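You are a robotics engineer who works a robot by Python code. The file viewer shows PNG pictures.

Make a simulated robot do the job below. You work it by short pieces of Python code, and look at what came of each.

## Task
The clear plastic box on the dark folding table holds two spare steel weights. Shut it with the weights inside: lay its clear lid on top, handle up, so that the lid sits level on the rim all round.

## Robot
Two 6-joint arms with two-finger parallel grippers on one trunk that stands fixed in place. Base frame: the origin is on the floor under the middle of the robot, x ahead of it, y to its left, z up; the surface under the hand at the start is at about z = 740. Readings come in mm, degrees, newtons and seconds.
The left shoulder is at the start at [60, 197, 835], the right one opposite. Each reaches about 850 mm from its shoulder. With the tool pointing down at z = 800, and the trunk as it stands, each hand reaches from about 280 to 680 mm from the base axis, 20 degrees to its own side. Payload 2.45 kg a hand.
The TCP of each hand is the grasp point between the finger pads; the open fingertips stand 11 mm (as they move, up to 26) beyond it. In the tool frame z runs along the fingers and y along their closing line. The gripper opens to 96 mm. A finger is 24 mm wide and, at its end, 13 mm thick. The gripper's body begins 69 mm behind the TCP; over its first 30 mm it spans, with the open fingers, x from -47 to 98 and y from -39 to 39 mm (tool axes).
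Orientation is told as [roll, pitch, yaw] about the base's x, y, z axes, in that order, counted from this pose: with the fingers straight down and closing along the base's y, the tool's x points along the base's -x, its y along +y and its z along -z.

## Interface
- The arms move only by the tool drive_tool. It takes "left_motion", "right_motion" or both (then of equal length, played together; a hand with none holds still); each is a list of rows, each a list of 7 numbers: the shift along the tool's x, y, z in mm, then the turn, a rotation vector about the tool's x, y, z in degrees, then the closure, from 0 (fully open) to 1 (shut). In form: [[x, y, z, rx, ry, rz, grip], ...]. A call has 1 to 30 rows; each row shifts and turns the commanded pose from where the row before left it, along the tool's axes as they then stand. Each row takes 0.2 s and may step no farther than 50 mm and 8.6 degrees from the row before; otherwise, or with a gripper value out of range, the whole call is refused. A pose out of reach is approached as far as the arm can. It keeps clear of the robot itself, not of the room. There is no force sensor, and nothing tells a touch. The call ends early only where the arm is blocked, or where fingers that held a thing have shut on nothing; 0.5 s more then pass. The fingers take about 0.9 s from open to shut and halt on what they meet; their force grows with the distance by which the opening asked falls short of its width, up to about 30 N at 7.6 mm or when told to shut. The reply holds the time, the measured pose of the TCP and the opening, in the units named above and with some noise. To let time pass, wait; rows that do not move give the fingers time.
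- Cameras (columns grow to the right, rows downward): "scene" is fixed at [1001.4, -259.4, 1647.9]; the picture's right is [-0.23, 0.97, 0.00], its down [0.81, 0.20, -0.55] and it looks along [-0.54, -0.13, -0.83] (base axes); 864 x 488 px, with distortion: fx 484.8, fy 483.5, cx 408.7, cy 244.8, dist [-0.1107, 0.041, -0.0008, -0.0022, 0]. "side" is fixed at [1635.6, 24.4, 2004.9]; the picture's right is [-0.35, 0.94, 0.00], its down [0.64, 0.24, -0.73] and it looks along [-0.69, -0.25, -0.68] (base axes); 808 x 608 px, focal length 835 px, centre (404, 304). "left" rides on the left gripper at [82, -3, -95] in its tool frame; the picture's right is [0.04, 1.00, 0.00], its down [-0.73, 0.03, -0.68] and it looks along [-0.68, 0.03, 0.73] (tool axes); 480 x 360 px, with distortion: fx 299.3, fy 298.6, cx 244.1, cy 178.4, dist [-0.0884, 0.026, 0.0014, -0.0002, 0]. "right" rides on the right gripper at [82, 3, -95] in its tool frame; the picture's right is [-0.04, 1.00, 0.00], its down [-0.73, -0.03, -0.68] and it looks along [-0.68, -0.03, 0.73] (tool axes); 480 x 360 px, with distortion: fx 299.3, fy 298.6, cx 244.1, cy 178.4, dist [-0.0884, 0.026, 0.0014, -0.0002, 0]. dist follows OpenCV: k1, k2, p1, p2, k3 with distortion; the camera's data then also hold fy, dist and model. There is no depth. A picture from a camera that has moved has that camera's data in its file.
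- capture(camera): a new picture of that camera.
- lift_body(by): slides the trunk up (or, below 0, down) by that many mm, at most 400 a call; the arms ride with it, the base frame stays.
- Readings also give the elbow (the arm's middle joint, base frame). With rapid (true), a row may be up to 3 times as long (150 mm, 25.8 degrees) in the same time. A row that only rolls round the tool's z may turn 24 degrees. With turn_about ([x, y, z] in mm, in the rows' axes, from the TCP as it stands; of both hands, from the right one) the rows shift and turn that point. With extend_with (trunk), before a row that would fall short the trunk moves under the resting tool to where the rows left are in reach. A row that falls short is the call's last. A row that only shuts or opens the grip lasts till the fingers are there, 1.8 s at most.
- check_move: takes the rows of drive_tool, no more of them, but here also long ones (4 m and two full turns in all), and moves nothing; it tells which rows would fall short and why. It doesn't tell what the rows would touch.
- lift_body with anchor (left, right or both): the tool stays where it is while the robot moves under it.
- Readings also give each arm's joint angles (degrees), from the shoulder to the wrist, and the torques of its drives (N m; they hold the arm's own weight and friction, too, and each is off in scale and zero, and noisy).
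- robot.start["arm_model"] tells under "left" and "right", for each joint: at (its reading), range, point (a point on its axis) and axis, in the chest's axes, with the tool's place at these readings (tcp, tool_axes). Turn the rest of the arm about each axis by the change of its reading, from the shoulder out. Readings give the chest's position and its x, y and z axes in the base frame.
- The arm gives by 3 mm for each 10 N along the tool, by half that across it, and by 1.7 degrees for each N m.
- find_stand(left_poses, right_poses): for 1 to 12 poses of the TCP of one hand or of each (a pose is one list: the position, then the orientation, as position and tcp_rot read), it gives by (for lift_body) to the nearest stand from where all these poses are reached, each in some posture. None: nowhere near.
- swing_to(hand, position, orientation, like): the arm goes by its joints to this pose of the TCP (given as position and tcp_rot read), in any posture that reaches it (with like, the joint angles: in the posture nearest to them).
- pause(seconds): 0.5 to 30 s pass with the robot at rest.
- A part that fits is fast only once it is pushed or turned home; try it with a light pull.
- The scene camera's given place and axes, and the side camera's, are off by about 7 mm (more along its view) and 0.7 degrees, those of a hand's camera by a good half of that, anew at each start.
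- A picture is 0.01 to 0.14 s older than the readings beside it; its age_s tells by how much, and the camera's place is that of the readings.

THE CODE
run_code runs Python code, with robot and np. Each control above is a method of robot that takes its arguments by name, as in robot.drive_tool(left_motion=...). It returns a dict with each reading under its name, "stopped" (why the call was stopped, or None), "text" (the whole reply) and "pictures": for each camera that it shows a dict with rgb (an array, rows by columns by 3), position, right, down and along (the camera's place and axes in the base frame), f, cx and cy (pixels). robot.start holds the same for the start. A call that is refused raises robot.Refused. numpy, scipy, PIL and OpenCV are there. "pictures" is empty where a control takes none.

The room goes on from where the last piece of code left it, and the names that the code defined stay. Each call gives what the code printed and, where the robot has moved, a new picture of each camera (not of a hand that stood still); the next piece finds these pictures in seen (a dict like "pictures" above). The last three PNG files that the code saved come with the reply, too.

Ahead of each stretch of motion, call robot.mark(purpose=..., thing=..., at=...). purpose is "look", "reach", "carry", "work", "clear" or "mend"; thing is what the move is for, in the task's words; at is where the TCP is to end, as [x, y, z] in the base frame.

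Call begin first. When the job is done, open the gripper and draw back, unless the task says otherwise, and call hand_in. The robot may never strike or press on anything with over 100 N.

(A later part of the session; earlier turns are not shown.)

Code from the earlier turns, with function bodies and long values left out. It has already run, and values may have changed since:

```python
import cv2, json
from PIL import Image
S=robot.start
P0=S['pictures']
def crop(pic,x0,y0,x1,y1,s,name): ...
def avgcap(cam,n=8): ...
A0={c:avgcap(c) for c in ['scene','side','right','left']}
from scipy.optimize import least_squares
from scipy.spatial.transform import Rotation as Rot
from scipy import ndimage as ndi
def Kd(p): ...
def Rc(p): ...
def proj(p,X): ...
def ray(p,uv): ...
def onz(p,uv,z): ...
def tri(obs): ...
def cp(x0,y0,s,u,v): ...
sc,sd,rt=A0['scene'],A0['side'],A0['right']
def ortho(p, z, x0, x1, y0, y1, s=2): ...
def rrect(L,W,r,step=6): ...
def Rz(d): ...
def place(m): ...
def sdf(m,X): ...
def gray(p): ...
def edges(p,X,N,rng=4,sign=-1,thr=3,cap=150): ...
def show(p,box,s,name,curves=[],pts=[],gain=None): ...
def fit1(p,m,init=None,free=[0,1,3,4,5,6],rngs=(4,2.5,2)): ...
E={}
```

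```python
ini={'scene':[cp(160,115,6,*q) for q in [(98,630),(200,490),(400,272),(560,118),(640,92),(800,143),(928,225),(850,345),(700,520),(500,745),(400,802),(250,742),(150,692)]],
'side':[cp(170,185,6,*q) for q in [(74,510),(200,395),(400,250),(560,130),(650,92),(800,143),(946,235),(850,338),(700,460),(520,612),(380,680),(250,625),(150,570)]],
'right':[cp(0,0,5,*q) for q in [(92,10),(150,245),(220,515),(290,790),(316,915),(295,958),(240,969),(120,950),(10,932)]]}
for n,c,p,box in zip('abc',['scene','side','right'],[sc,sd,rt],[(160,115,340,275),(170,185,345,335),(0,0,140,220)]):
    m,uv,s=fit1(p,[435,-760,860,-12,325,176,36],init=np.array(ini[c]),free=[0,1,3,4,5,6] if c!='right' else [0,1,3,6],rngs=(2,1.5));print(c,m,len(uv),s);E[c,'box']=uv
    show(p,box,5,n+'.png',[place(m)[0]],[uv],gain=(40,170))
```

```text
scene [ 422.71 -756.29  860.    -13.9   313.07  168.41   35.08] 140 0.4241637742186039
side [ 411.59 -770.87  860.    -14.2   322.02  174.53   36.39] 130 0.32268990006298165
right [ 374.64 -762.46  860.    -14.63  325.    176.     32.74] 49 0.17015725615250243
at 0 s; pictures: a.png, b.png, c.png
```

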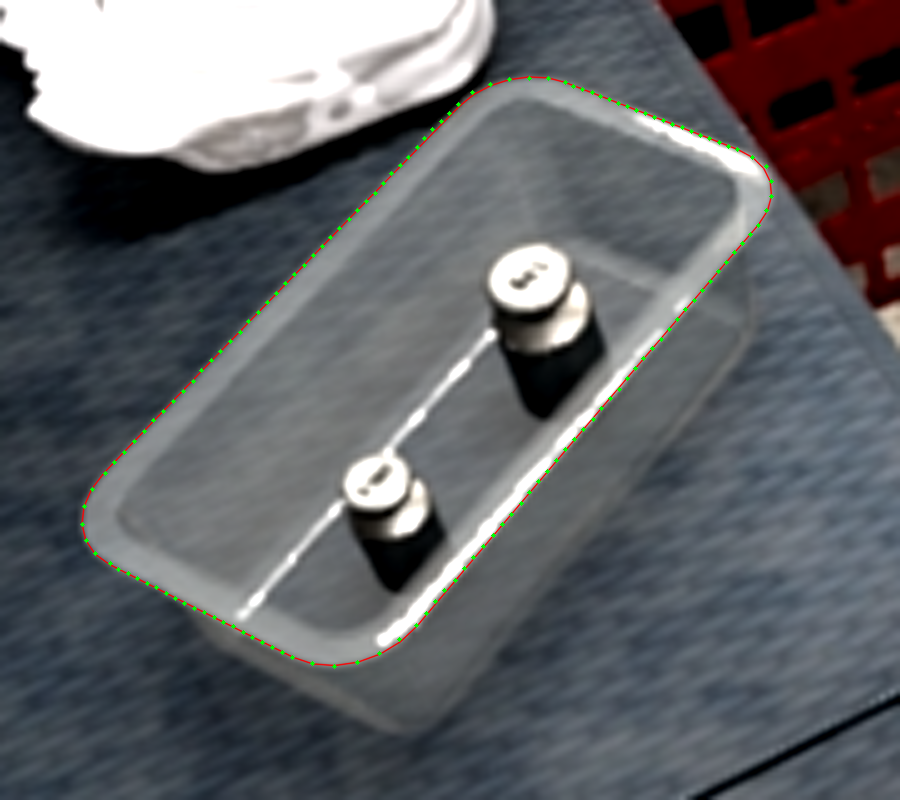

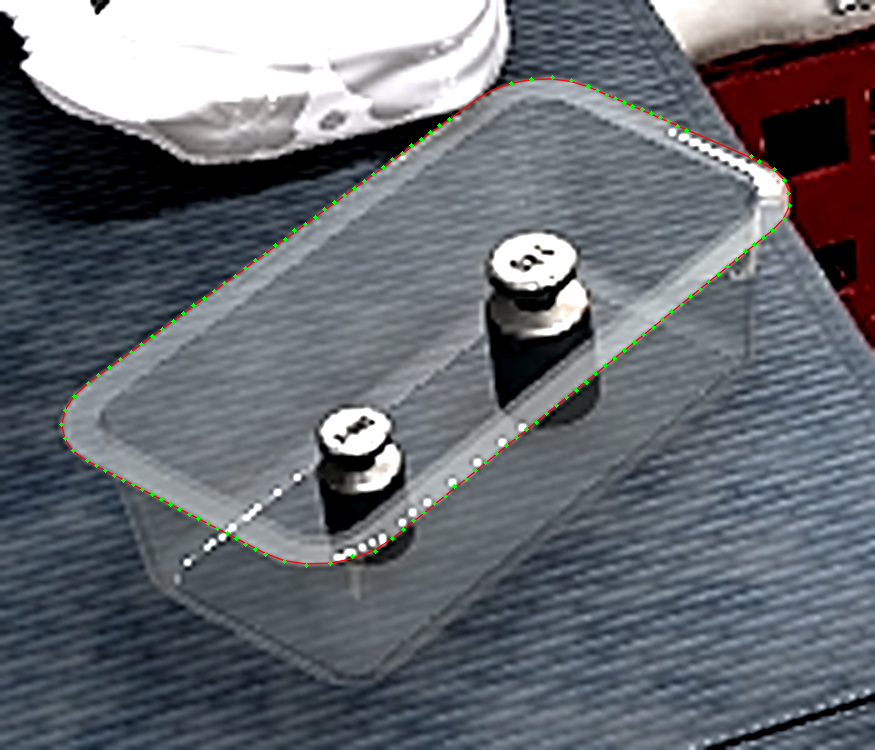

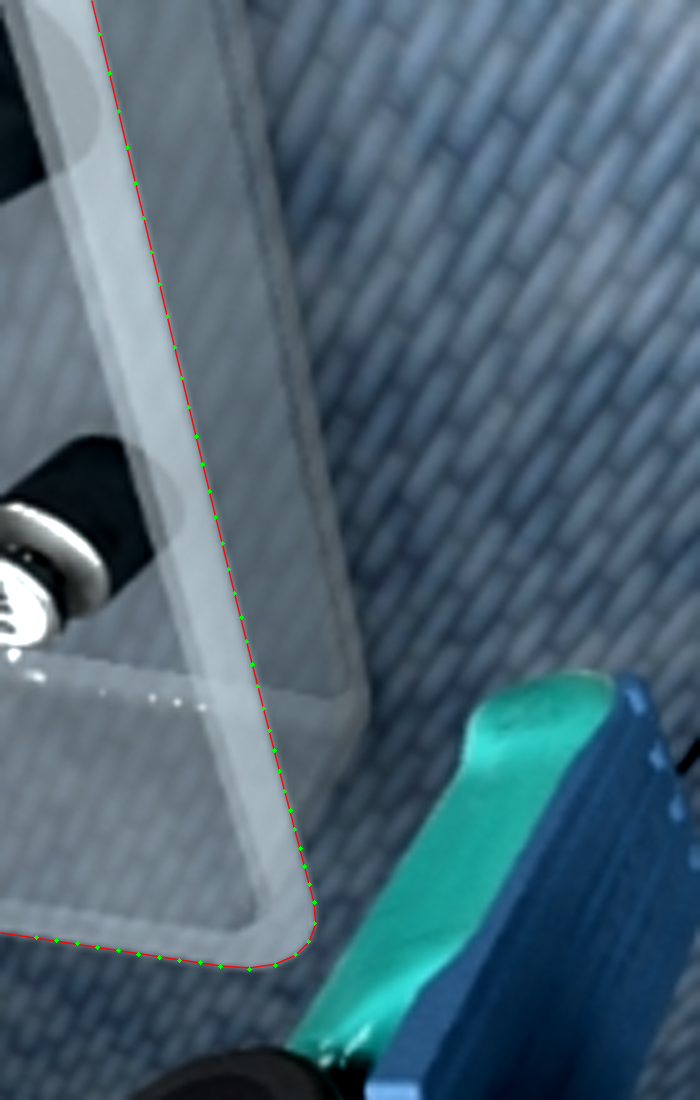

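```python
def adj(p,d):
    q=dict(p);R=Rc(p)
    q['position']=p['position']+d[:3]@R
    R2=Rot.from_rotvec(np.radians(d[3:6])).as_matrix().T@R
    q['right'],q['down'],q['along']=R2;return q
def darkline(p,a,b,n=30,rng=9):
    g=gray(p);X=np.array([np.array(a)*(1-t)+np.array(b)*t for t in np.linspace(0,1,n)]);uv=proj(p,X)
    tt=proj(p,X+(np.array(b)-a)*.001)-uv;tt/=np.linalg.norm(tt,axis=1)[:,None];ss=np.arange(-rng,rng,.1);out=[]
    for u,t in zip(uv,tt):
        if not(5<u[0]<g.shape[1]-5 and 5<u[1]<g.shape[0]-5):continue
        nn=np.array([t[1],-t[0]]);pr=0
        for k in(-2,-1,0,1,2):
            q=u+ss[:,None]*nn+k*t;pr=pr+ndi.map_coordinates(g,[q[:,1],q[:,0]],order=1)/5
        pr=ndi.gaussian_filter1d(pr,8);j=np.argmin(pr)
        if np.median(pr)-pr[j]>15: out.append(u+ss[j]*nn)
    return np.array(out)
E['scene','seam']=darkline(sc,[425,-495,740],[880,-945,740])
E['side','seam']=darkline(sd,[412,-498,740],[880,-965,740])
E['right','seam']=darkline(rt,[412,-490,740],[555,-640,740])
print([len(E[c,'seam']) for c in ['scene','side','right']])
PT={'w1':{'scene':cp(160,115,6,635,331),'side':cp(170,185,6,640,311)},
    'w2':{'scene':cp(160,115,6,451,578),'side':cp(170,185,6,425,518)},
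    'h':{'scene':cp(225,270,6,585,437),'side':cp(215,335,6,585,370),'right':cp(130,115,6,545,532)}}
def unpack(v):
    return dict(cam={'scene':v[0:6],'side':v[6:12],'right':v[12:18]},lid=v[18:25],box=v[25:32],seam=v[32:35],pts=dict(zip(PT,v[35:].reshape(-1,3))))
def res(v):
    u=unpack(v);out=[]
    for c in u['cam']:
        p=adj(A0[c],u['cam'][c]);k=.55 if c=='right' else 1
        out.append(u['cam'][c]/(k*np.array([5,5,8,.45,.45,.45])))
        for o in['lid','box']:
            out.append(sdf(u[o],onz(p,E[c,o],u[o][2]))/2.)
        X=onz(p,E[c,'seam'],u['seam'][2]);out.append(((X@Rz(u['seam'][0]))[:,1]-u['seam'][1])/1.5)
        for k2 in PT:
            if c in PT[k2]: out.append((proj(p,u['pts'][k2])[0]-PT[k2][c])/.5)
    out.append([(u['seam'][2]-740)/4]);out.append((u['lid'][4:6]-u['box'][4:6])/4)
    return np.concatenate(out)
v0=np.r_[np.zeros(18),689,-516,745,-46,325,176,36,400,-775,840,-14,325,176,36,-46,-45,740,370,-760,830,470,-780,810,689,-516,758]
r=least_squares(res,v0,loss='soft_l1');u=unpack(r.x);print(u,r.cost)
print(unpack(np.sqrt(np.diag(np.linalg.inv(r.jac.T@r.jac)))))
U0=u
R0=np.diag([-1.,1,-1])
def Rtool(rpy): return Rot.from_euler('xyz',rpy,degrees=True).as_matrix()@R0
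def rpy(R): return Rot.from_matrix(R@R0.T).as_euler('xyz',degrees=True)
for lean in [0,10,15,20,25,30]:
    try:
        q=robot.find_stand(right_poses=[[689,-516,756,0,-lean,-46],[689,-516,880,0,-lean,-46],[400,-777,890,0,-lean,-14],[400,-777,850,0,-lean,-14]])
        print(lean,q['text'])
    except Exception as e: print(lean,e)
```

```text
[30, 30, 30]
{'cam': {'scene': array([ 0.94, -4.52, -8.41, -0.02, -0.26,  0.69]), 'side': array([ 0.17,  0.94,  2.54, -0.16, -0.  ,  0.15]), 'right': array([-0.18, -0.41,  4.86, -0.23, -0.05, -0.12])}, 'lid': array([ 691.29, -516.63,  745.86,  -46.27,  324.72,  176.24,   36.94]), 'box': array([ 397.52, -779.96,  839.91,  -14.53,  325.21,  176.75,   36.53]), 'seam': array([-45.23, -51.24, 741.05]), 'pts': {'w1': array([ 340.26, -762.88,  827.6 ]), 'w2': array([ 455.86, -794.47,  808.81]), 'h': array([ 690.44, -516.3 ,  757.64])}} 36.808869855345876
{'cam': {'scene': array([3.51, 4.06, 4.98, 0.18, 0.21, 0.23]), 'side': array([3.98, 3.97, 7.86, 0.13, 0.15, 0.2 ]), 'right': array([2.59, 2.57, 4.4 , 0.12, 0.17, 0.2 ])}, 'lid': array([3.65, 2.98, 3.11, 0.25, 1.66, 0.94, 0.95]), 'box': array([4.31, 3.53, 3.05, 0.25, 1.8 , 1.09, 1.11]), 'seam': array([0.26, 4.36, 3.13]), 'pts': {'w1': array([8.29, 5.94, 8.07]), 'w2': array([6.33, 5.33, 6.69]), 'h': array([3.71, 3.07, 3.23])}}
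0 by: None
10 by: None
15 by: None
20 by: None
25 by: None
30 by: None
at 0 s; pictures: scene, side
```

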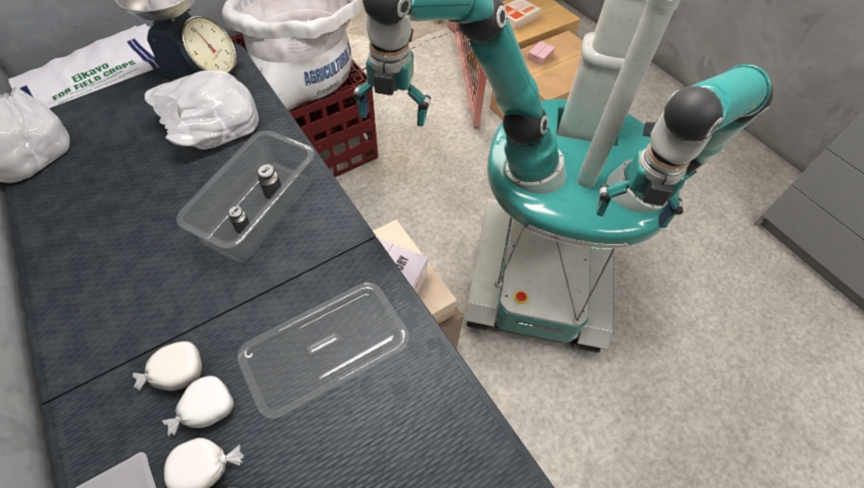

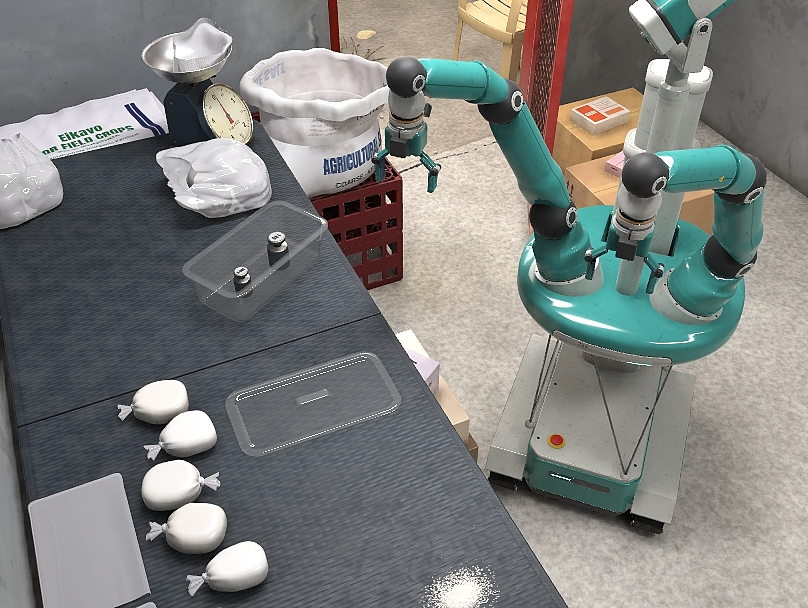

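```python
AM=S['arm_model']['right']
pt=np.array(AM['point']);ax=np.array(AM['axis']);at=np.array(AM['at']);rg=np.array(AM['range'])
JI=[0,1,3,4,5,6]
def fk(q,cz=834.5,allp=False):
    R=np.eye(3);t=np.zeros(3);ps=[]
    for i in JI:
        ps.append(R@pt[i]+t+[0,0,cz])
        Ri=Rot.from_rotvec(np.radians(q[i]-at[i])*ax[i]/np.linalg.norm(ax[i])).as_matrix()
        t=t+R@(pt[i]-Ri@pt[i]);R=R@Ri
    P=R@AM['tcp']+t+[0,0,cz];RR=R@np.array(AM['tool_axes']).T
    return (P,RR,np.array(ps)) if allp else (P,RR)
def ik(P,R,cz,q0):
    def f(v):
        q=np.zeros(7);q[JI]=v;p,r=fk(q,cz)
        return np.r_[p-P,np.degrees(Rot.from_matrix(r@R.T).as_rotvec())*5]
    r=least_squares(f,np.clip(np.array(q0)[JI],rg[JI,0]+.1,rg[JI,1]-.1),bounds=(rg[JI,0],rg[JI,1]))
    q=np.zeros(7);q[JI]=r.x;return q,np.linalg.norm(r.fun)
for e in [2,10,20,30,40,50,60,70]:
    q=at.copy();q[3]=e;_,_,ps=fk(q,allp=True);print(e,np.linalg.norm(ps[4]-ps[1]))
for lean in [25,30,35,40,45,50,55]:
    o=[]
    for P,yaw in [([691,-517,756],-46.3),([398,-780,850],-14.5)]:
        R=Rtool([0,-lean,yaw]);w=P-221.6*R[:,2]
        try: b=robot.find_stand(right_poses=[[*P,0,-lean,yaw]])['text']
        except Exception as e: b=str(e)
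        o.append((round(np.hypot(w[0]-59.6,w[1]+197.2)),round(w[2]),b))
    print(lean,o)
```

```text
2 621.1563852042534
10 623.8531353319821
20 622.9765964188588
30 617.388692063965
40 607.1327720474872
50 592.2884800771533
60 572.971292322924
70 549.331883758582
25 [(620, 957, 'by: None'), (612, 1051, 'by: None')]
30 [(604, 948, 'by: None'), (601, 1042, 'by: None')]
35 [(589, 938, 'by: 100.0'), (592, 1032, 'by: 200.0')]
40 [(575, 926, 'by: 100.0'), (583, 1020, 'by: 200.0')]
45 [(562, 913, 'by: 0.0'), (575, 1007, 'by: 100.0')]
50 [(551, 898, 'by: 0.0'), (568, 992, 'by: 100.0')]
55 [(540, 883, 'by: 0.0'), (561, 977, 'by: 100.0')]
at 0 s; pictures: scene, side
```

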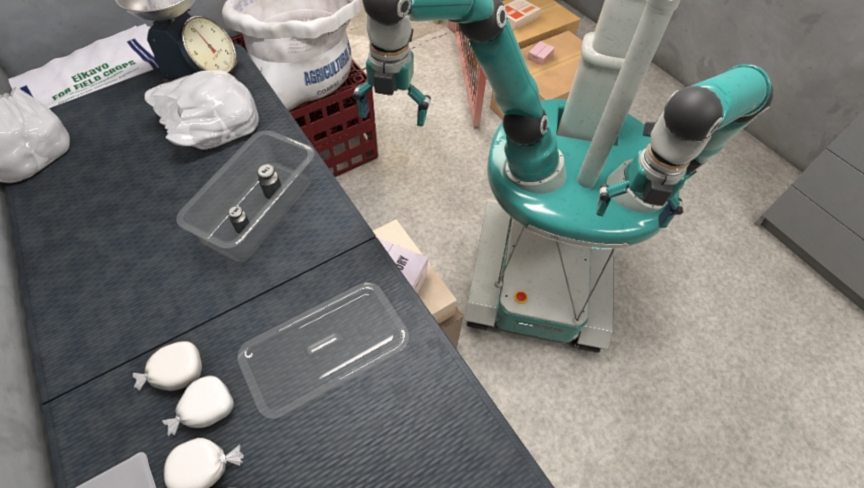

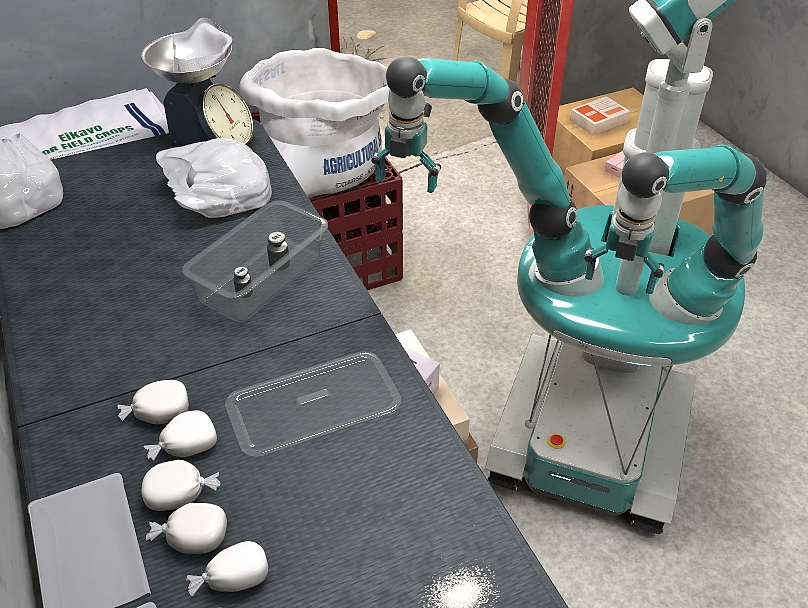

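```python
def pose_avg(n=10,hand='right'):
    rs=[robot.capture(camera='right') for i in range(n)]
    P=np.array([r[hand+'_position'] for r in rs]);Q=np.array([r[hand+'_tcp_rot'] for r in rs]);G=[r[hand+'_grip_width'] for r in rs]
    return P.mean(0),Rtool(Q.mean(0)),np.mean(G),P.std(0),Q.std(0)
r=robot.capture(camera='right');print(r.keys(),r['text'])
try:
    Pr,Rr,g,s1,s2=pose_avg();print(Pr,rpy(Rr),g,s1,s2)
except Exception as e:
    print(e);Pr=np.array(S['right_position']);Rr=Rtool(S['right_tcp_rot'])
print((rt['position']-Pr)@Rr, Rc(rt)@Rr)
def pads(P,R,w,tip,ln=40):
    return [np.array([[-12,s*w/2,tip],[12,s*w/2,tip],[12,s*w/2,tip-ln],[-12,s*w/2,tip-ln]])@R.T+P for s in(-1,1)]
show(rt,(0,100,480,360),3,'a.png',pads(Pr,Rr,96,11))
show(sc,(340,40,445,140),9,'b.png',pads(Pr,Rr,96,11))
show(sd,(360,110,455,205),9,'c.png',pads(Pr,Rr,96,11))
```

```text
dict_keys(['stopped', 'text', 'taken', 'pictures']) taken
'right_position'
[ 81.86   4.64 -95.66] [[-0.04  1.    0.  ]
 [-0.73 -0.03 -0.68]
 [-0.68 -0.03  0.73]]
at 0 s; pictures: a.png, b.png, c.png
```

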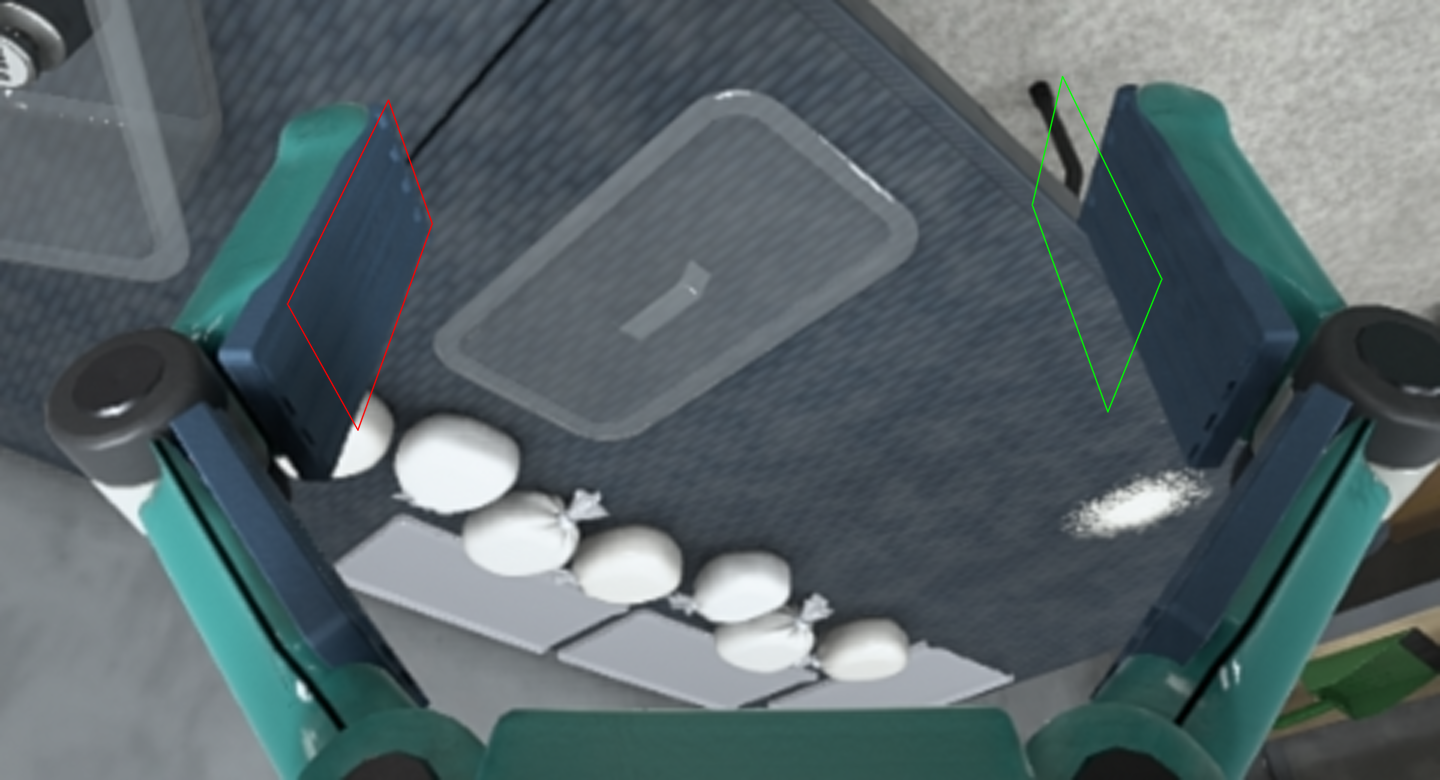

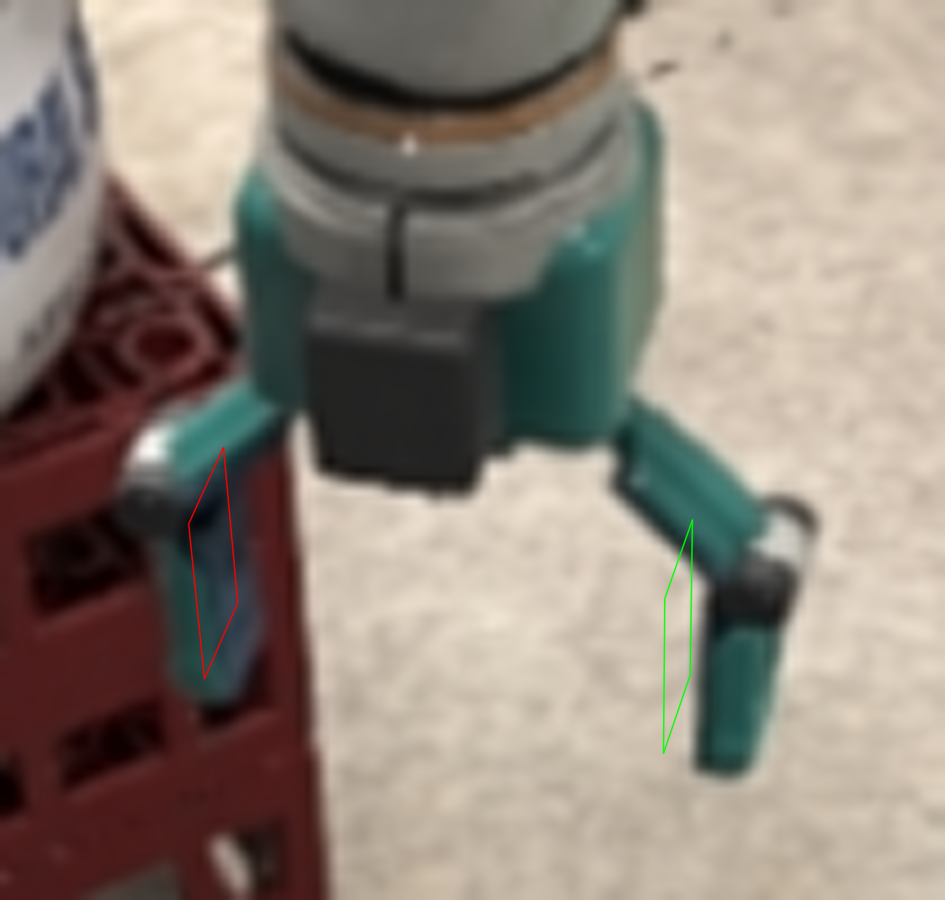

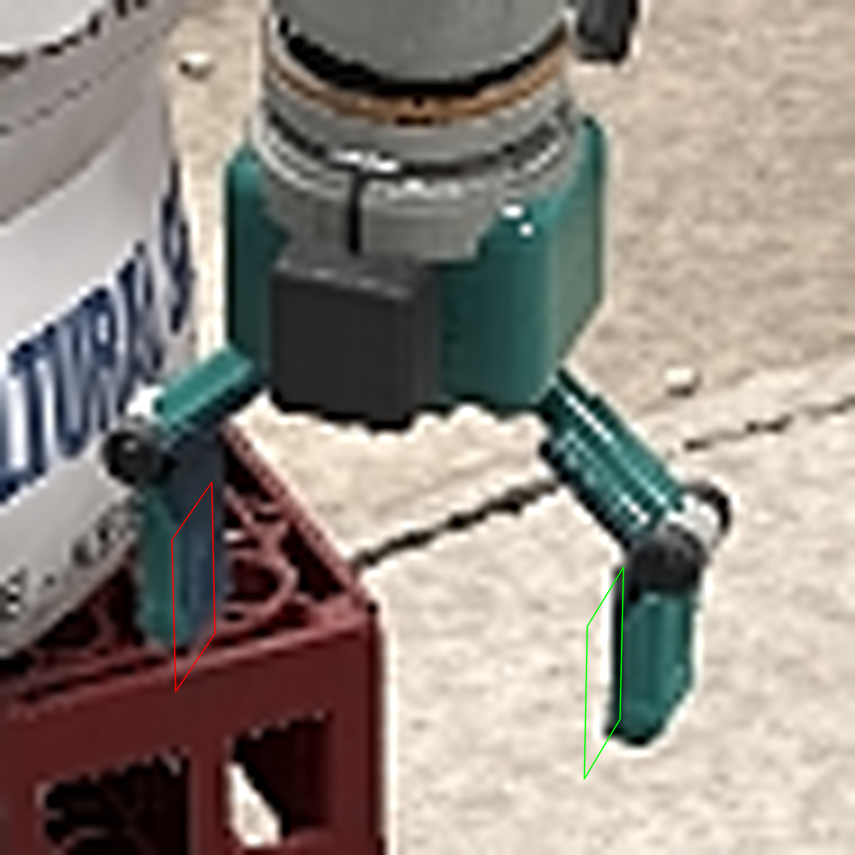

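```python
show(rt,(0,120,160,300),6,'a.png',gain=(10,170))
show(rt,(320,120,480,300),6,'b.png',gain=(10,170))
show(A0['left'],(0,100,480,360),3,'c.png',pads(np.array(S['left_position']),Rtool(S['left_tcp_rot']),96,11,55))
for i in range(4):
    p=robot.capture(camera='right')['pictures']['right'];print(p['position'],[list(p[k]) for k in['right','down','along']])
p=P0['right'];print((p['position']-Pr)@Rr);print(np.round(Rc(p)@Rr,4).tolist())
```

```text
[ 261.5 -450.4 1150.5] [[np.float64(0.04), np.float64(0.9992), np.float64(-0.0004)], [np.float64(0.734), np.float64(-0.0292), np.float64(0.6785)], [np.float64(0.678), np.float64(-0.0274), np.float64(-0.7346)]]
[ 261.5 -450.4 1150.5] [[np.float64(0.04), np.float64(0.9992), np.float64(-0.0004)], [np.float64(0.734), np.float64(-0.0292), np.float64(0.6785)], [np.float64(0.678), np.float64(-0.0274), np.float64(-0.7346)]]
[ 261.5 -450.4 1150.5] [[np.float64(0.04), np.float64(0.9992), np.float64(-0.0004)], [np.float64(0.734), np.float64(-0.0292), np.float64(0.6785)], [np.float64(0.678), np.float64(-0.0274), np.float64(-0.7346)]]
[ 261.5 -450.4 1150.5] [[np.float64(0.04), np.float64(0.9992), np.float64(-0.0004)], [np.float64(0.734), np.float64(-0.0292), np.float64(0.6785)], [np.float64(0.678), np.float64(-0.0274), np.float64(-0.7346)]]
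[ 81.86   4.64 -95.66]
[[-0.0418, 0.9991, 0.0003], [-0.7328, -0.0304, -0.6798], [-0.6792, -0.0286, 0.7334]]
at 0 s; pictures: a.png, b.png, c.png
```

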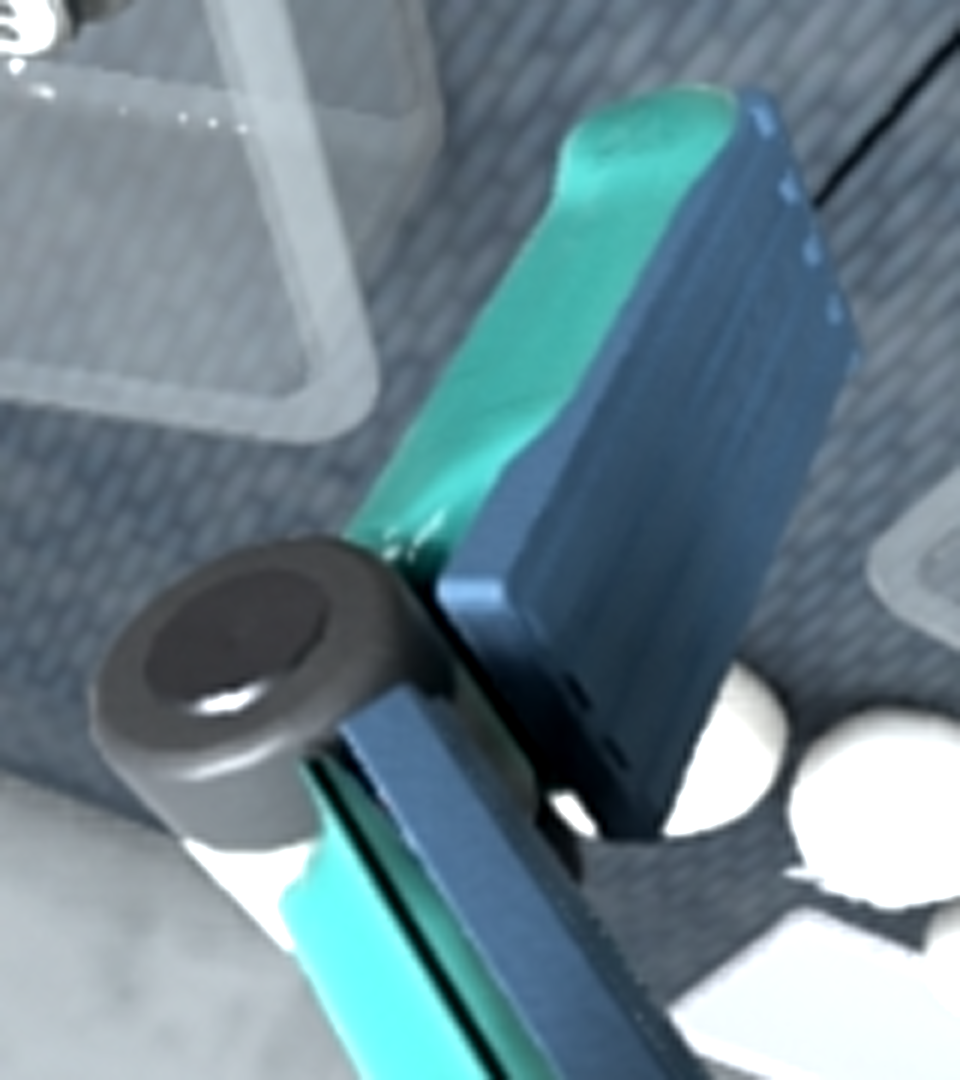

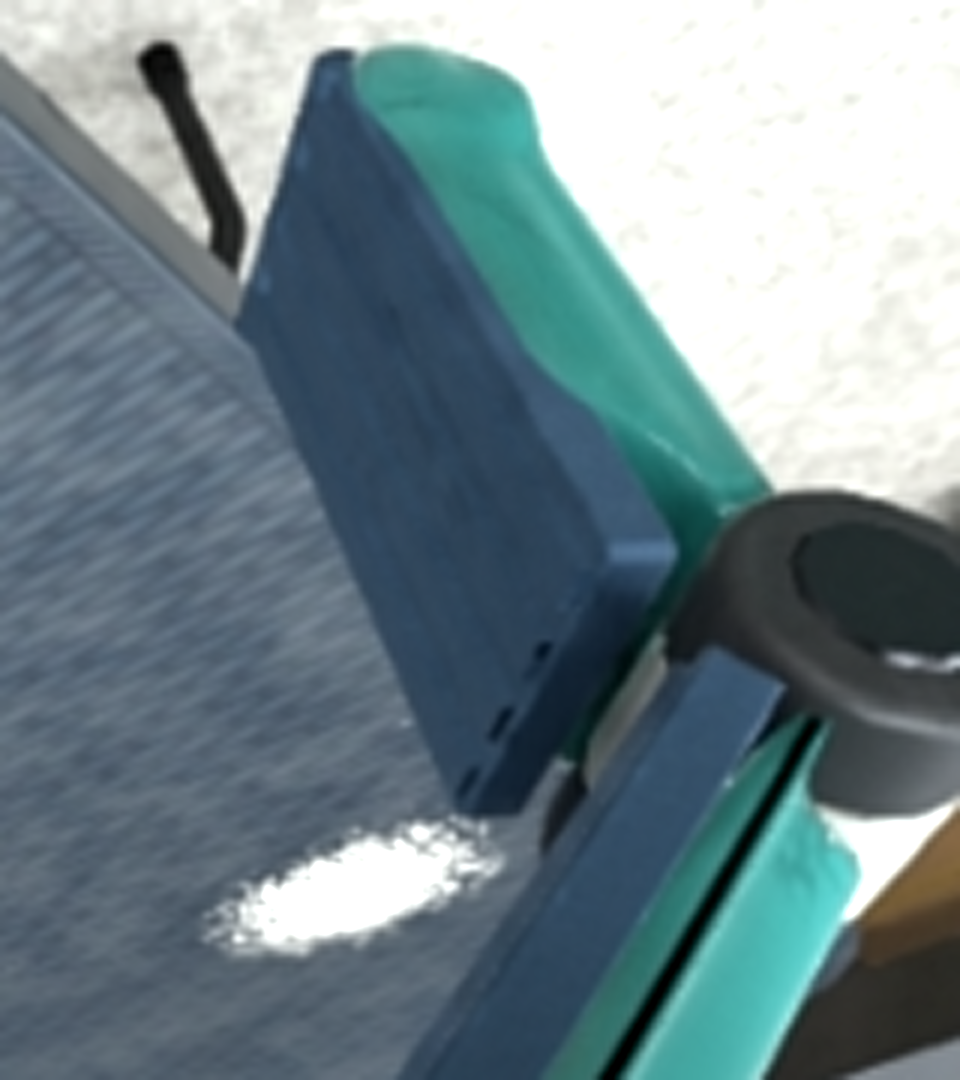

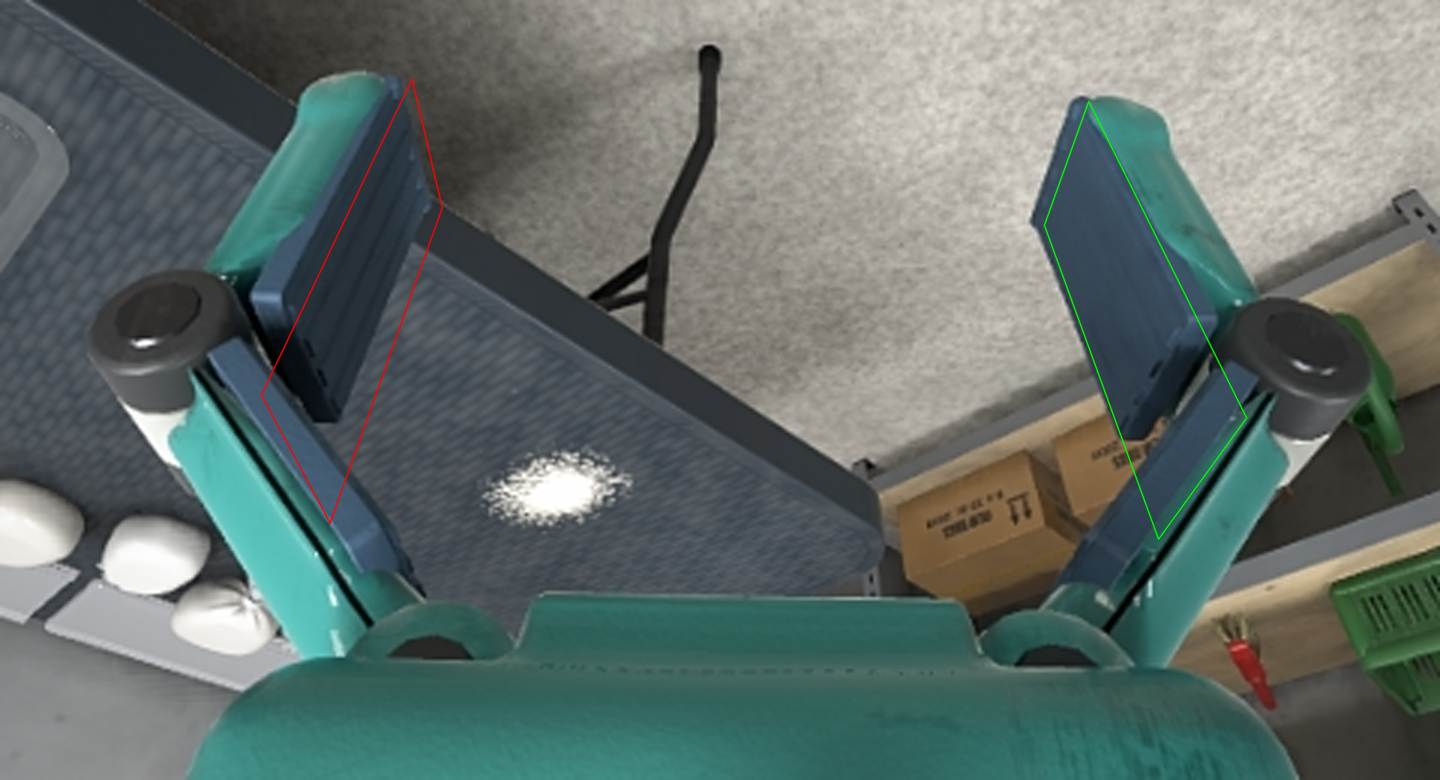

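```python
HC=dict(rt);HC['position']=(rt['position']-Pr)@Rr;HC['right'],HC['down'],HC['along']=Rc(rt)@Rr
HC_start=HC['position'].copy()
Lp=np.array([cp(0,120,6,*q) for q in[(768,90),(862,348),(507,590),(660,840),(408,683),(337,722),(238,638)]])
Rp=np.array([cp(320,120,6,*q) for q in[(318,52),(236,322),(606,552),(458,814),(712,647),(785,686),(895,592)]])
def fing_res(d,w):
    p=adj(HC,d);hw,zt,zb,op=w[:4]
    X=np.r_[[[hw,op,zt],[-hw,op,zt],[hw,op,zb],[-hw,op,zb]],w[4:].reshape(3,3)]
    return np.r_[(proj(p,X)-Rp).ravel()/.7,(proj(p,X*[1,-1,1])-Lp).ravel()/.7,(hw-11.5)/1,(zt-11)/.7,(op-48)/.4]
w0=np.r_[12,11,-32,48,10,50,-40,10,54,-42,16,60,-35]
r=least_squares(lambda v:np.r_[fing_res(v[:6],v[6:]),v[:6]/[3,3,6,.3,.3,.3]],np.r_[np.zeros(6),w0])
print(r.x,r.fun);dH=r.x[:6];wF=r.x[6:];print(adj(HC,dH)['position'],np.sqrt(np.diag(np.linalg.inv(r.jac.T@r.jac)))[:6])
q=at.copy()
for lean in [33,35,37]:
  for cz in [834.5+160,834.5+200]:
    print(lean,cz);q=at.copy();poses=[]
    for C,yaw in [([680,-505,830],-46.3),([691,-517,756],-46.3),([691,-517,850],-46.3),([560,-660,890],-30),([398,-780,890],-14.5),([398,-780,850],-14.5)]:
        R=Rtool([0,-lean,yaw]);P=np.array(C)-17*R[:,2];q,e=ik(P,R,cz,q);print(P,q,round(e,2));poses.append([*map(float,P),0,-lean,yaw])
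  print(robot.find_stand(right_poses=poses)['text'])
```

```text
[ -3.33  -1.07  11.15   0.52  -0.03  -0.52  11.3   10.85 -31.91  48.14
   7.29  53.98 -34.64  12.4   52.26 -40.76   2.2   69.61 -27.54] [ 0.72  0.17  2.1  -1.59 -1.18 -0.28 -1.    1.35 -0.01 -0.25 -0.01 -0.37
  0.    0.   -0.45  0.05 -1.8  -0.96  0.37 -0.47  1.4   1.21  0.    0.26
 -0.    0.39 -0.   -0.   -0.2  -0.22  0.34 -1.11 -0.36  1.86  1.72 -0.09
 -1.73]
[ 75.21   1.03 -86.75] [0.5  0.68 1.14 0.23 0.22 0.07]
33 994.5
[ 673.6  -498.31  844.26] [ 19.63  51.94   0.    59.92 -51.52  39.03  55.34] 0.0
[ 684.6  -510.31  770.26] [ 22.65  62.1    0.    52.31 -53.13  35.28  55.87] 0.0
[ 684.6  -510.31  864.26] [ 19.68  53.71   0.    51.69 -45.93  43.27  47.9 ] 0.0
[ 551.98 -655.37  904.26] [ 41.36  37.09   0.    64.2  -10.08  33.38 -10.59] 0.0
[ 389.04 -777.68  904.26] [ 66.32  40.84   0.    46.86  22.44  55.79 -64.27] 0.0
[ 389.04 -777.68  864.26] [ 66.9   43.24   0.    49.9   24.44  51.03 -67.63] 0.0
33 1034.5
[ 673.6  -498.31  844.26] [ 20.94  55.53   0.    60.38 -55.37  35.67  59.51] 0.0
[ 684.6  -510.31  770.26] [ 23.87  66.81   0.    50.01 -55.6   32.98  58.21] 0.0
[ 684.6  -510.31  864.26] [ 20.96  56.81   0.    52.96 -49.05  39.42  51.54] 0.0
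[ 551.98 -655.37  904.26] [ 42.49  40.     0.    66.42 -10.05  28.14 -10.93] 0.0
[ 389.04 -777.68  904.26] [ 66.9   43.24   0.    49.9   24.44  51.03 -67.63] 0.0
[ 389.04 -777.68  864.26] [ 67.46  46.47   0.    51.23  26.52  47.16 -70.89] 0.0
by: 200.0
35 994.5
[ 673.26 -497.95  843.93] [ 19.5   51.11   0.    62.88 -56.52  36.82  60.42] 0.0
[ 684.26 -509.95  769.93] [ 22.54  61.22   0.    55.48 -59.    33.04  61.86] 0.0
[ 684.26 -509.95  863.93] [ 19.55  52.54   0.    55.28 -50.3   40.46  52.45] 0.0
[ 551.56 -655.12  903.93] [ 41.67  36.01   0.    67.25  -9.49  29.42 -11.12] 0.0
[ 388.56 -777.56  903.93] [ 66.98  39.84   0.    49.72  25.66  53.55 -67.23] 0.0
[ 388.56 -777.56  863.93] [ 67.55  42.44   0.    52.39  27.95  49.09 -70.93] 0.0
35 1034.5
[ 673.26 -497.95  843.93] [ 20.82  54.81   0.    63.17 -61.06  33.74  65.27] 0.0
[ 684.26 -509.95  769.93] [ 23.78  65.97   0.    53.16 -62.11  30.9   64.84] 0.0
[ 684.26 -509.95  863.93] [ 20.84  55.8    0.    56.31 -54.04  36.88  56.67] 0.0
[ 551.56 -655.12  903.93] [ 42.8   39.08   0.    69.26  -9.32  24.24 -11.66] 0.0
[ 388.56 -777.56  903.93] [ 67.55  42.44   0.    52.39  27.95  49.09 -70.93] 0.0
[ 388.56 -777.56  863.93] [ 68.1   45.81   0.    53.48  30.33  45.46 -74.53] 0.0
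by: 200.0
37 994.5
[ 672.93 -497.6   843.58] [ 19.38  50.42   0.    65.6  -62.    34.97  65.96] 0.0
[ 683.93 -509.6   769.58] [ 22.46  60.52   0.    58.33 -65.45  31.27  68.39] 0.0
[ 683.93 -509.6   863.58] [ 19.43  51.57   0.    58.52 -55.14  38.03  57.41] 0.0
[ 551.14 -654.88  903.58] [ 41.98  35.06   0.    70.1   -8.7   25.54 -11.89] 0.0
[ 388.1  -777.44  903.58] [ 67.64  39.     0.    52.3   29.06  51.58 -70.41] 0.0
[ 388.1  -777.44  863.58] [ 68.2   41.78   0.    54.66  31.66  47.42 -74.46] 0.0
37 1034.5
[ 672.93 -497.6   843.58] [ 20.71  54.23   0.    65.73 -67.24  32.22  71.5 ] 0.0
[ 683.93 -509.6   769.58] [ 23.71  65.32   0.    55.96 -69.21  29.33  72.01] 0.0
[ 683.93 -509.6   863.58] [ 20.73  54.97   0.    59.33 -59.56  34.74  62.29] 0.0
[ 551.14 -654.88  903.58] [ 43.12  38.28   0.    71.9   -8.27  20.41 -12.73] 0.0
[ 388.1  -777.44  903.58] [ 68.2   41.78   0.    54.66  31.66  47.42 -74.46] 0.0
[ 388.1  -777.44  863.58] [ 68.73  45.29   0.    55.53  34.33  44.04 -78.4 ] 0.0
by: 200.0
at 0 s; pictures: scene, side
```

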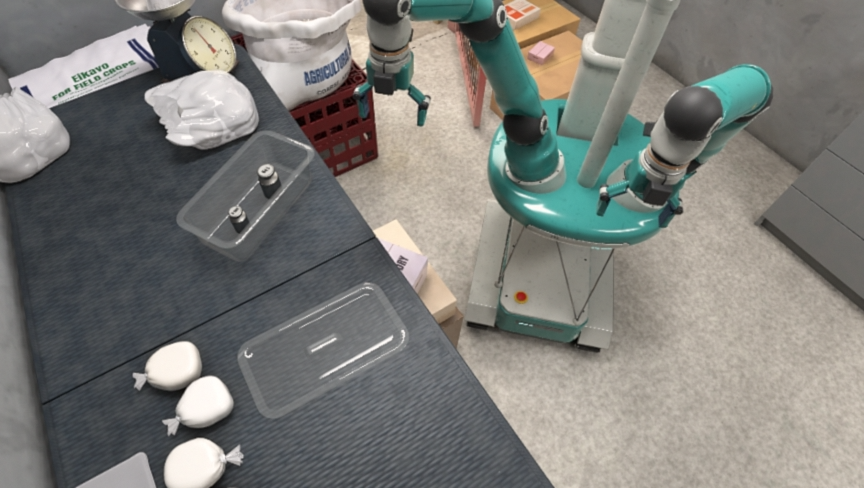

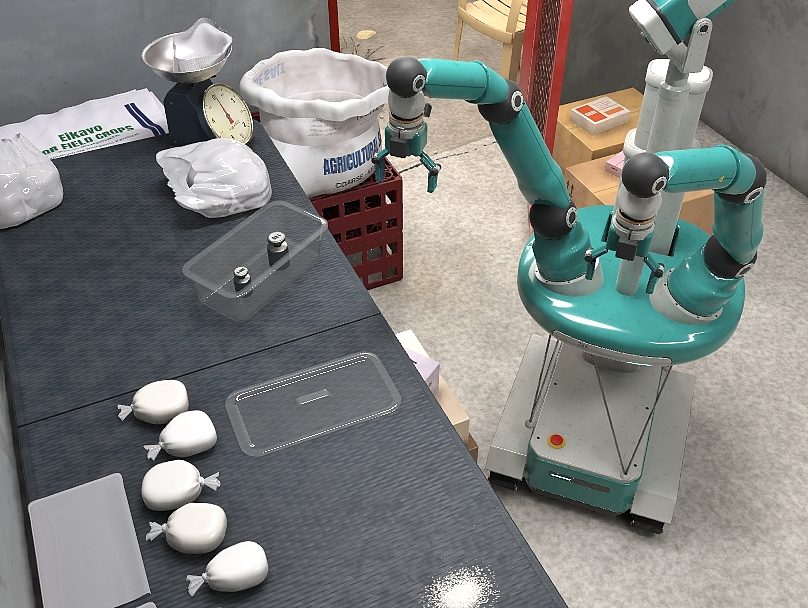

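```python
from scipy.spatial.transform import Slerp
def handcam(P,R,d=None):
    h=adj(HC,dH if d is None else d);q=dict(h);q['position']=P+R@h['position']
    q['right'],q['down'],q['along']=Rc(h)@R.T;return q
def rows_from(P,R,poses):
    out=[]
    for p,r,g in poses:
        out.append([*map(float,R.T@(p-P)),*map(float,np.degrees(Rot.from_matrix(R.T@r).as_rotvec())),float(g)]);P,R=p,r
    return out
def ease(n): 
    t=np.arange(1,n+1)/n;return .5*t+.5*(3*t*t-2*t**3)
def line(P,R,P1,R1,n,g0,g1):
    sl=Slerp([0,1],Rot.from_matrix([R,R1]))
    return [(P+(P1-P)*s,sl(min(s,1)).as_matrix(),g0+(g1-g0)*s) for s in ease(n)]
LEAN=34
Rg=Rtool([0,-LEAN,-46.3]);Pg=np.array([694,-518,754])-17*Rg[:,2]
Ppre=Pg-55*Rg[:,2]+[0,0,15];print(Pg,Ppre)
for fr,yaw,pit in[(.2,-40,-3),(.25,-46,-4),(.35,-46,-5)]:
    P=Pr+(Ppre-Pr)*fr;R=Rtool([0,pit,yaw]);c=handcam(P,R)
    print(fr,P,proj(c,place(U0['box'])[0][[2,47,72,117]]).round().tolist(),proj(c,place(U0['lid'])[0][[2,47,72,117]]).round().tolist())
```

```text
[ 687.43 -511.13  768.09] [ 666.18 -488.89  828.69]
0.2 [ 407.8 -461.7 1009.5] [[177.0, 238.0], [-17.0, 72.0], [-94.0, 135.0], [105.0, 260.0]] [[354.0, 226.0], [430.0, 88.0], [314.0, 77.0], [277.0, 223.0]]
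0.25 [ 423.95 -463.4   998.2 ] [[190.0, 239.0], [-23.0, 88.0], [-81.0, 157.0], [123.0, 265.0]] [[376.0, 215.0], [447.0, 60.0], [317.0, 60.0], [294.0, 217.0]]
0.35 [ 456.24 -466.8   975.6 ] [[171.0, 240.0], [-87.0, 73.0], [-139.0, 151.0], [102.0, 266.0]] [[372.0, 213.0], [449.0, 43.0], [304.0, 43.0], [285.0, 215.0]]
at 0 s; pictures: none, as the robot has not moved
```

```python
LOG=[]
def rd(r):
    global Pm,Rm,Gm,last
    last=r;LOG.append(r);Pm=np.array(r['right_position']);Rm=Rtool(r['right_tcp_rot']);Gm=r['right_grip_width']
    print('stopped',r['stopped'],'t',r['time_s'],Pm,r['right_tcp_rot'],Gm,r['right_joint angles'],r['right_joint torques'],r['chest position'])
    if 'right' in r['pictures']:
        p=r['pictures']['right'];print(' cam in tool',(p['position']-Pm)@Rm)
robot.mark(purpose='reach',thing='clear lid',at=[float(x) for x in Pg])
rd(robot.lift_body(by=180,anchor='right'))
P1=np.array([424,-463.4,998.]);R1=Rtool([0,-4,-46.3])
rows=rows_from(Pm,Rm,line(Pm,Rm,P1,R1,7,0,0))
chk=robot.check_move(right_motion=rows+rows_from(P1,R1,line(P1,R1,Ppre,Rg,9,0,.5)+line(Ppre,Rg,Pg,Rg,3,.5,.5)));print(chk['text'])
```

```text
stopped None t 3.3 [ 343.9 -453.7 1053.8] [0.0, 0.2, 0.1] 95.7 [28.2, -0.4, 0.0, 97.7, -18.3, 73.8, -24.4] [-2.06, -10.96, -0.33, -6.64, 0.01, 0.13, -0.05] [0.3, -0.1, 1013.2]
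every row is in reach
at 3 s; pictures: scene, left, side
```

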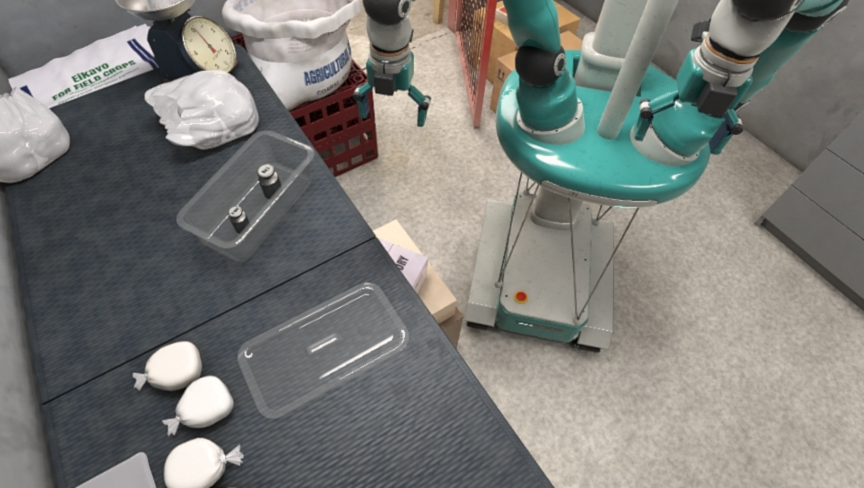

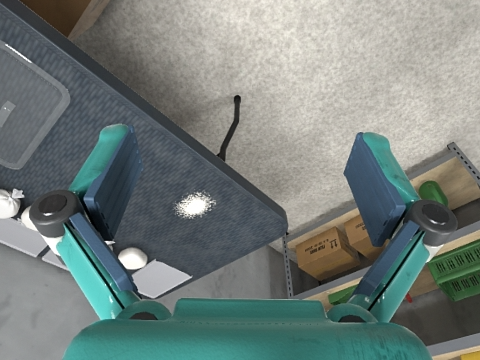

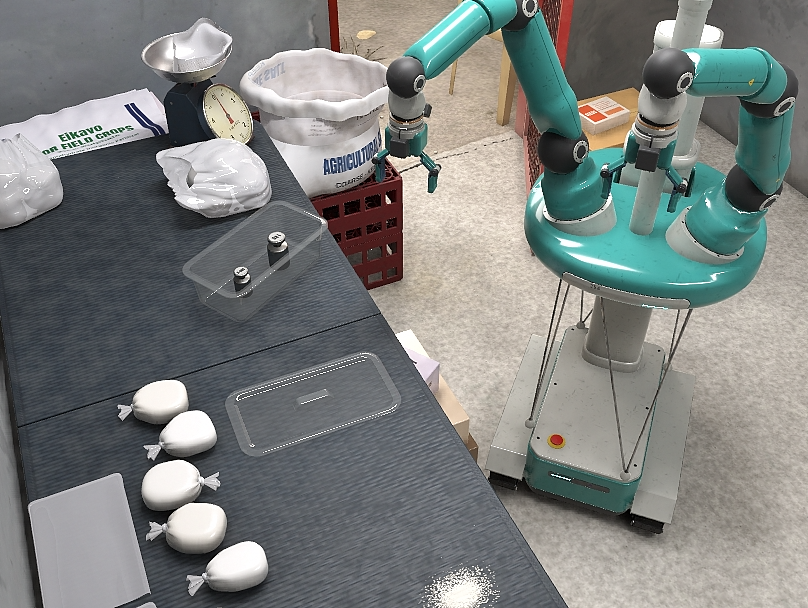

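```python
A1={'right':avgcap('right',4),'left':avgcap('left',4)};print((A1['right']['position']-Pm)@Rm)
robot.mark(purpose='reach',thing='clear lid',at=[float(x) for x in Pg])
rd(robot.drive_tool(right_motion=rows));Pc,Rcmd=P1,R1
A2={c:avgcap(c) for c in ['scene','side','right']}
show(A2['right'],(0,0,480,360),3,'a.png',[place(U0['box'])[0],place(U0['lid'])[0]],gain=(20,200))
```

```text
[ 83.53   1.85 -95.31]
stopped None t 5.8 [ 425.4 -464.   999.8] [-0.1, -4.2, -46.5] 95.7 [25.5, 12.3, 0.0, 92.1, -21.8, 64.1, 28.1] [-3.53, -13.44, -0.29, -6.48, -0.02, 0.01, -0.03] [0.3, -0.1, 1013.2]
at 6 s; pictures: scene, right, side, a.png
```

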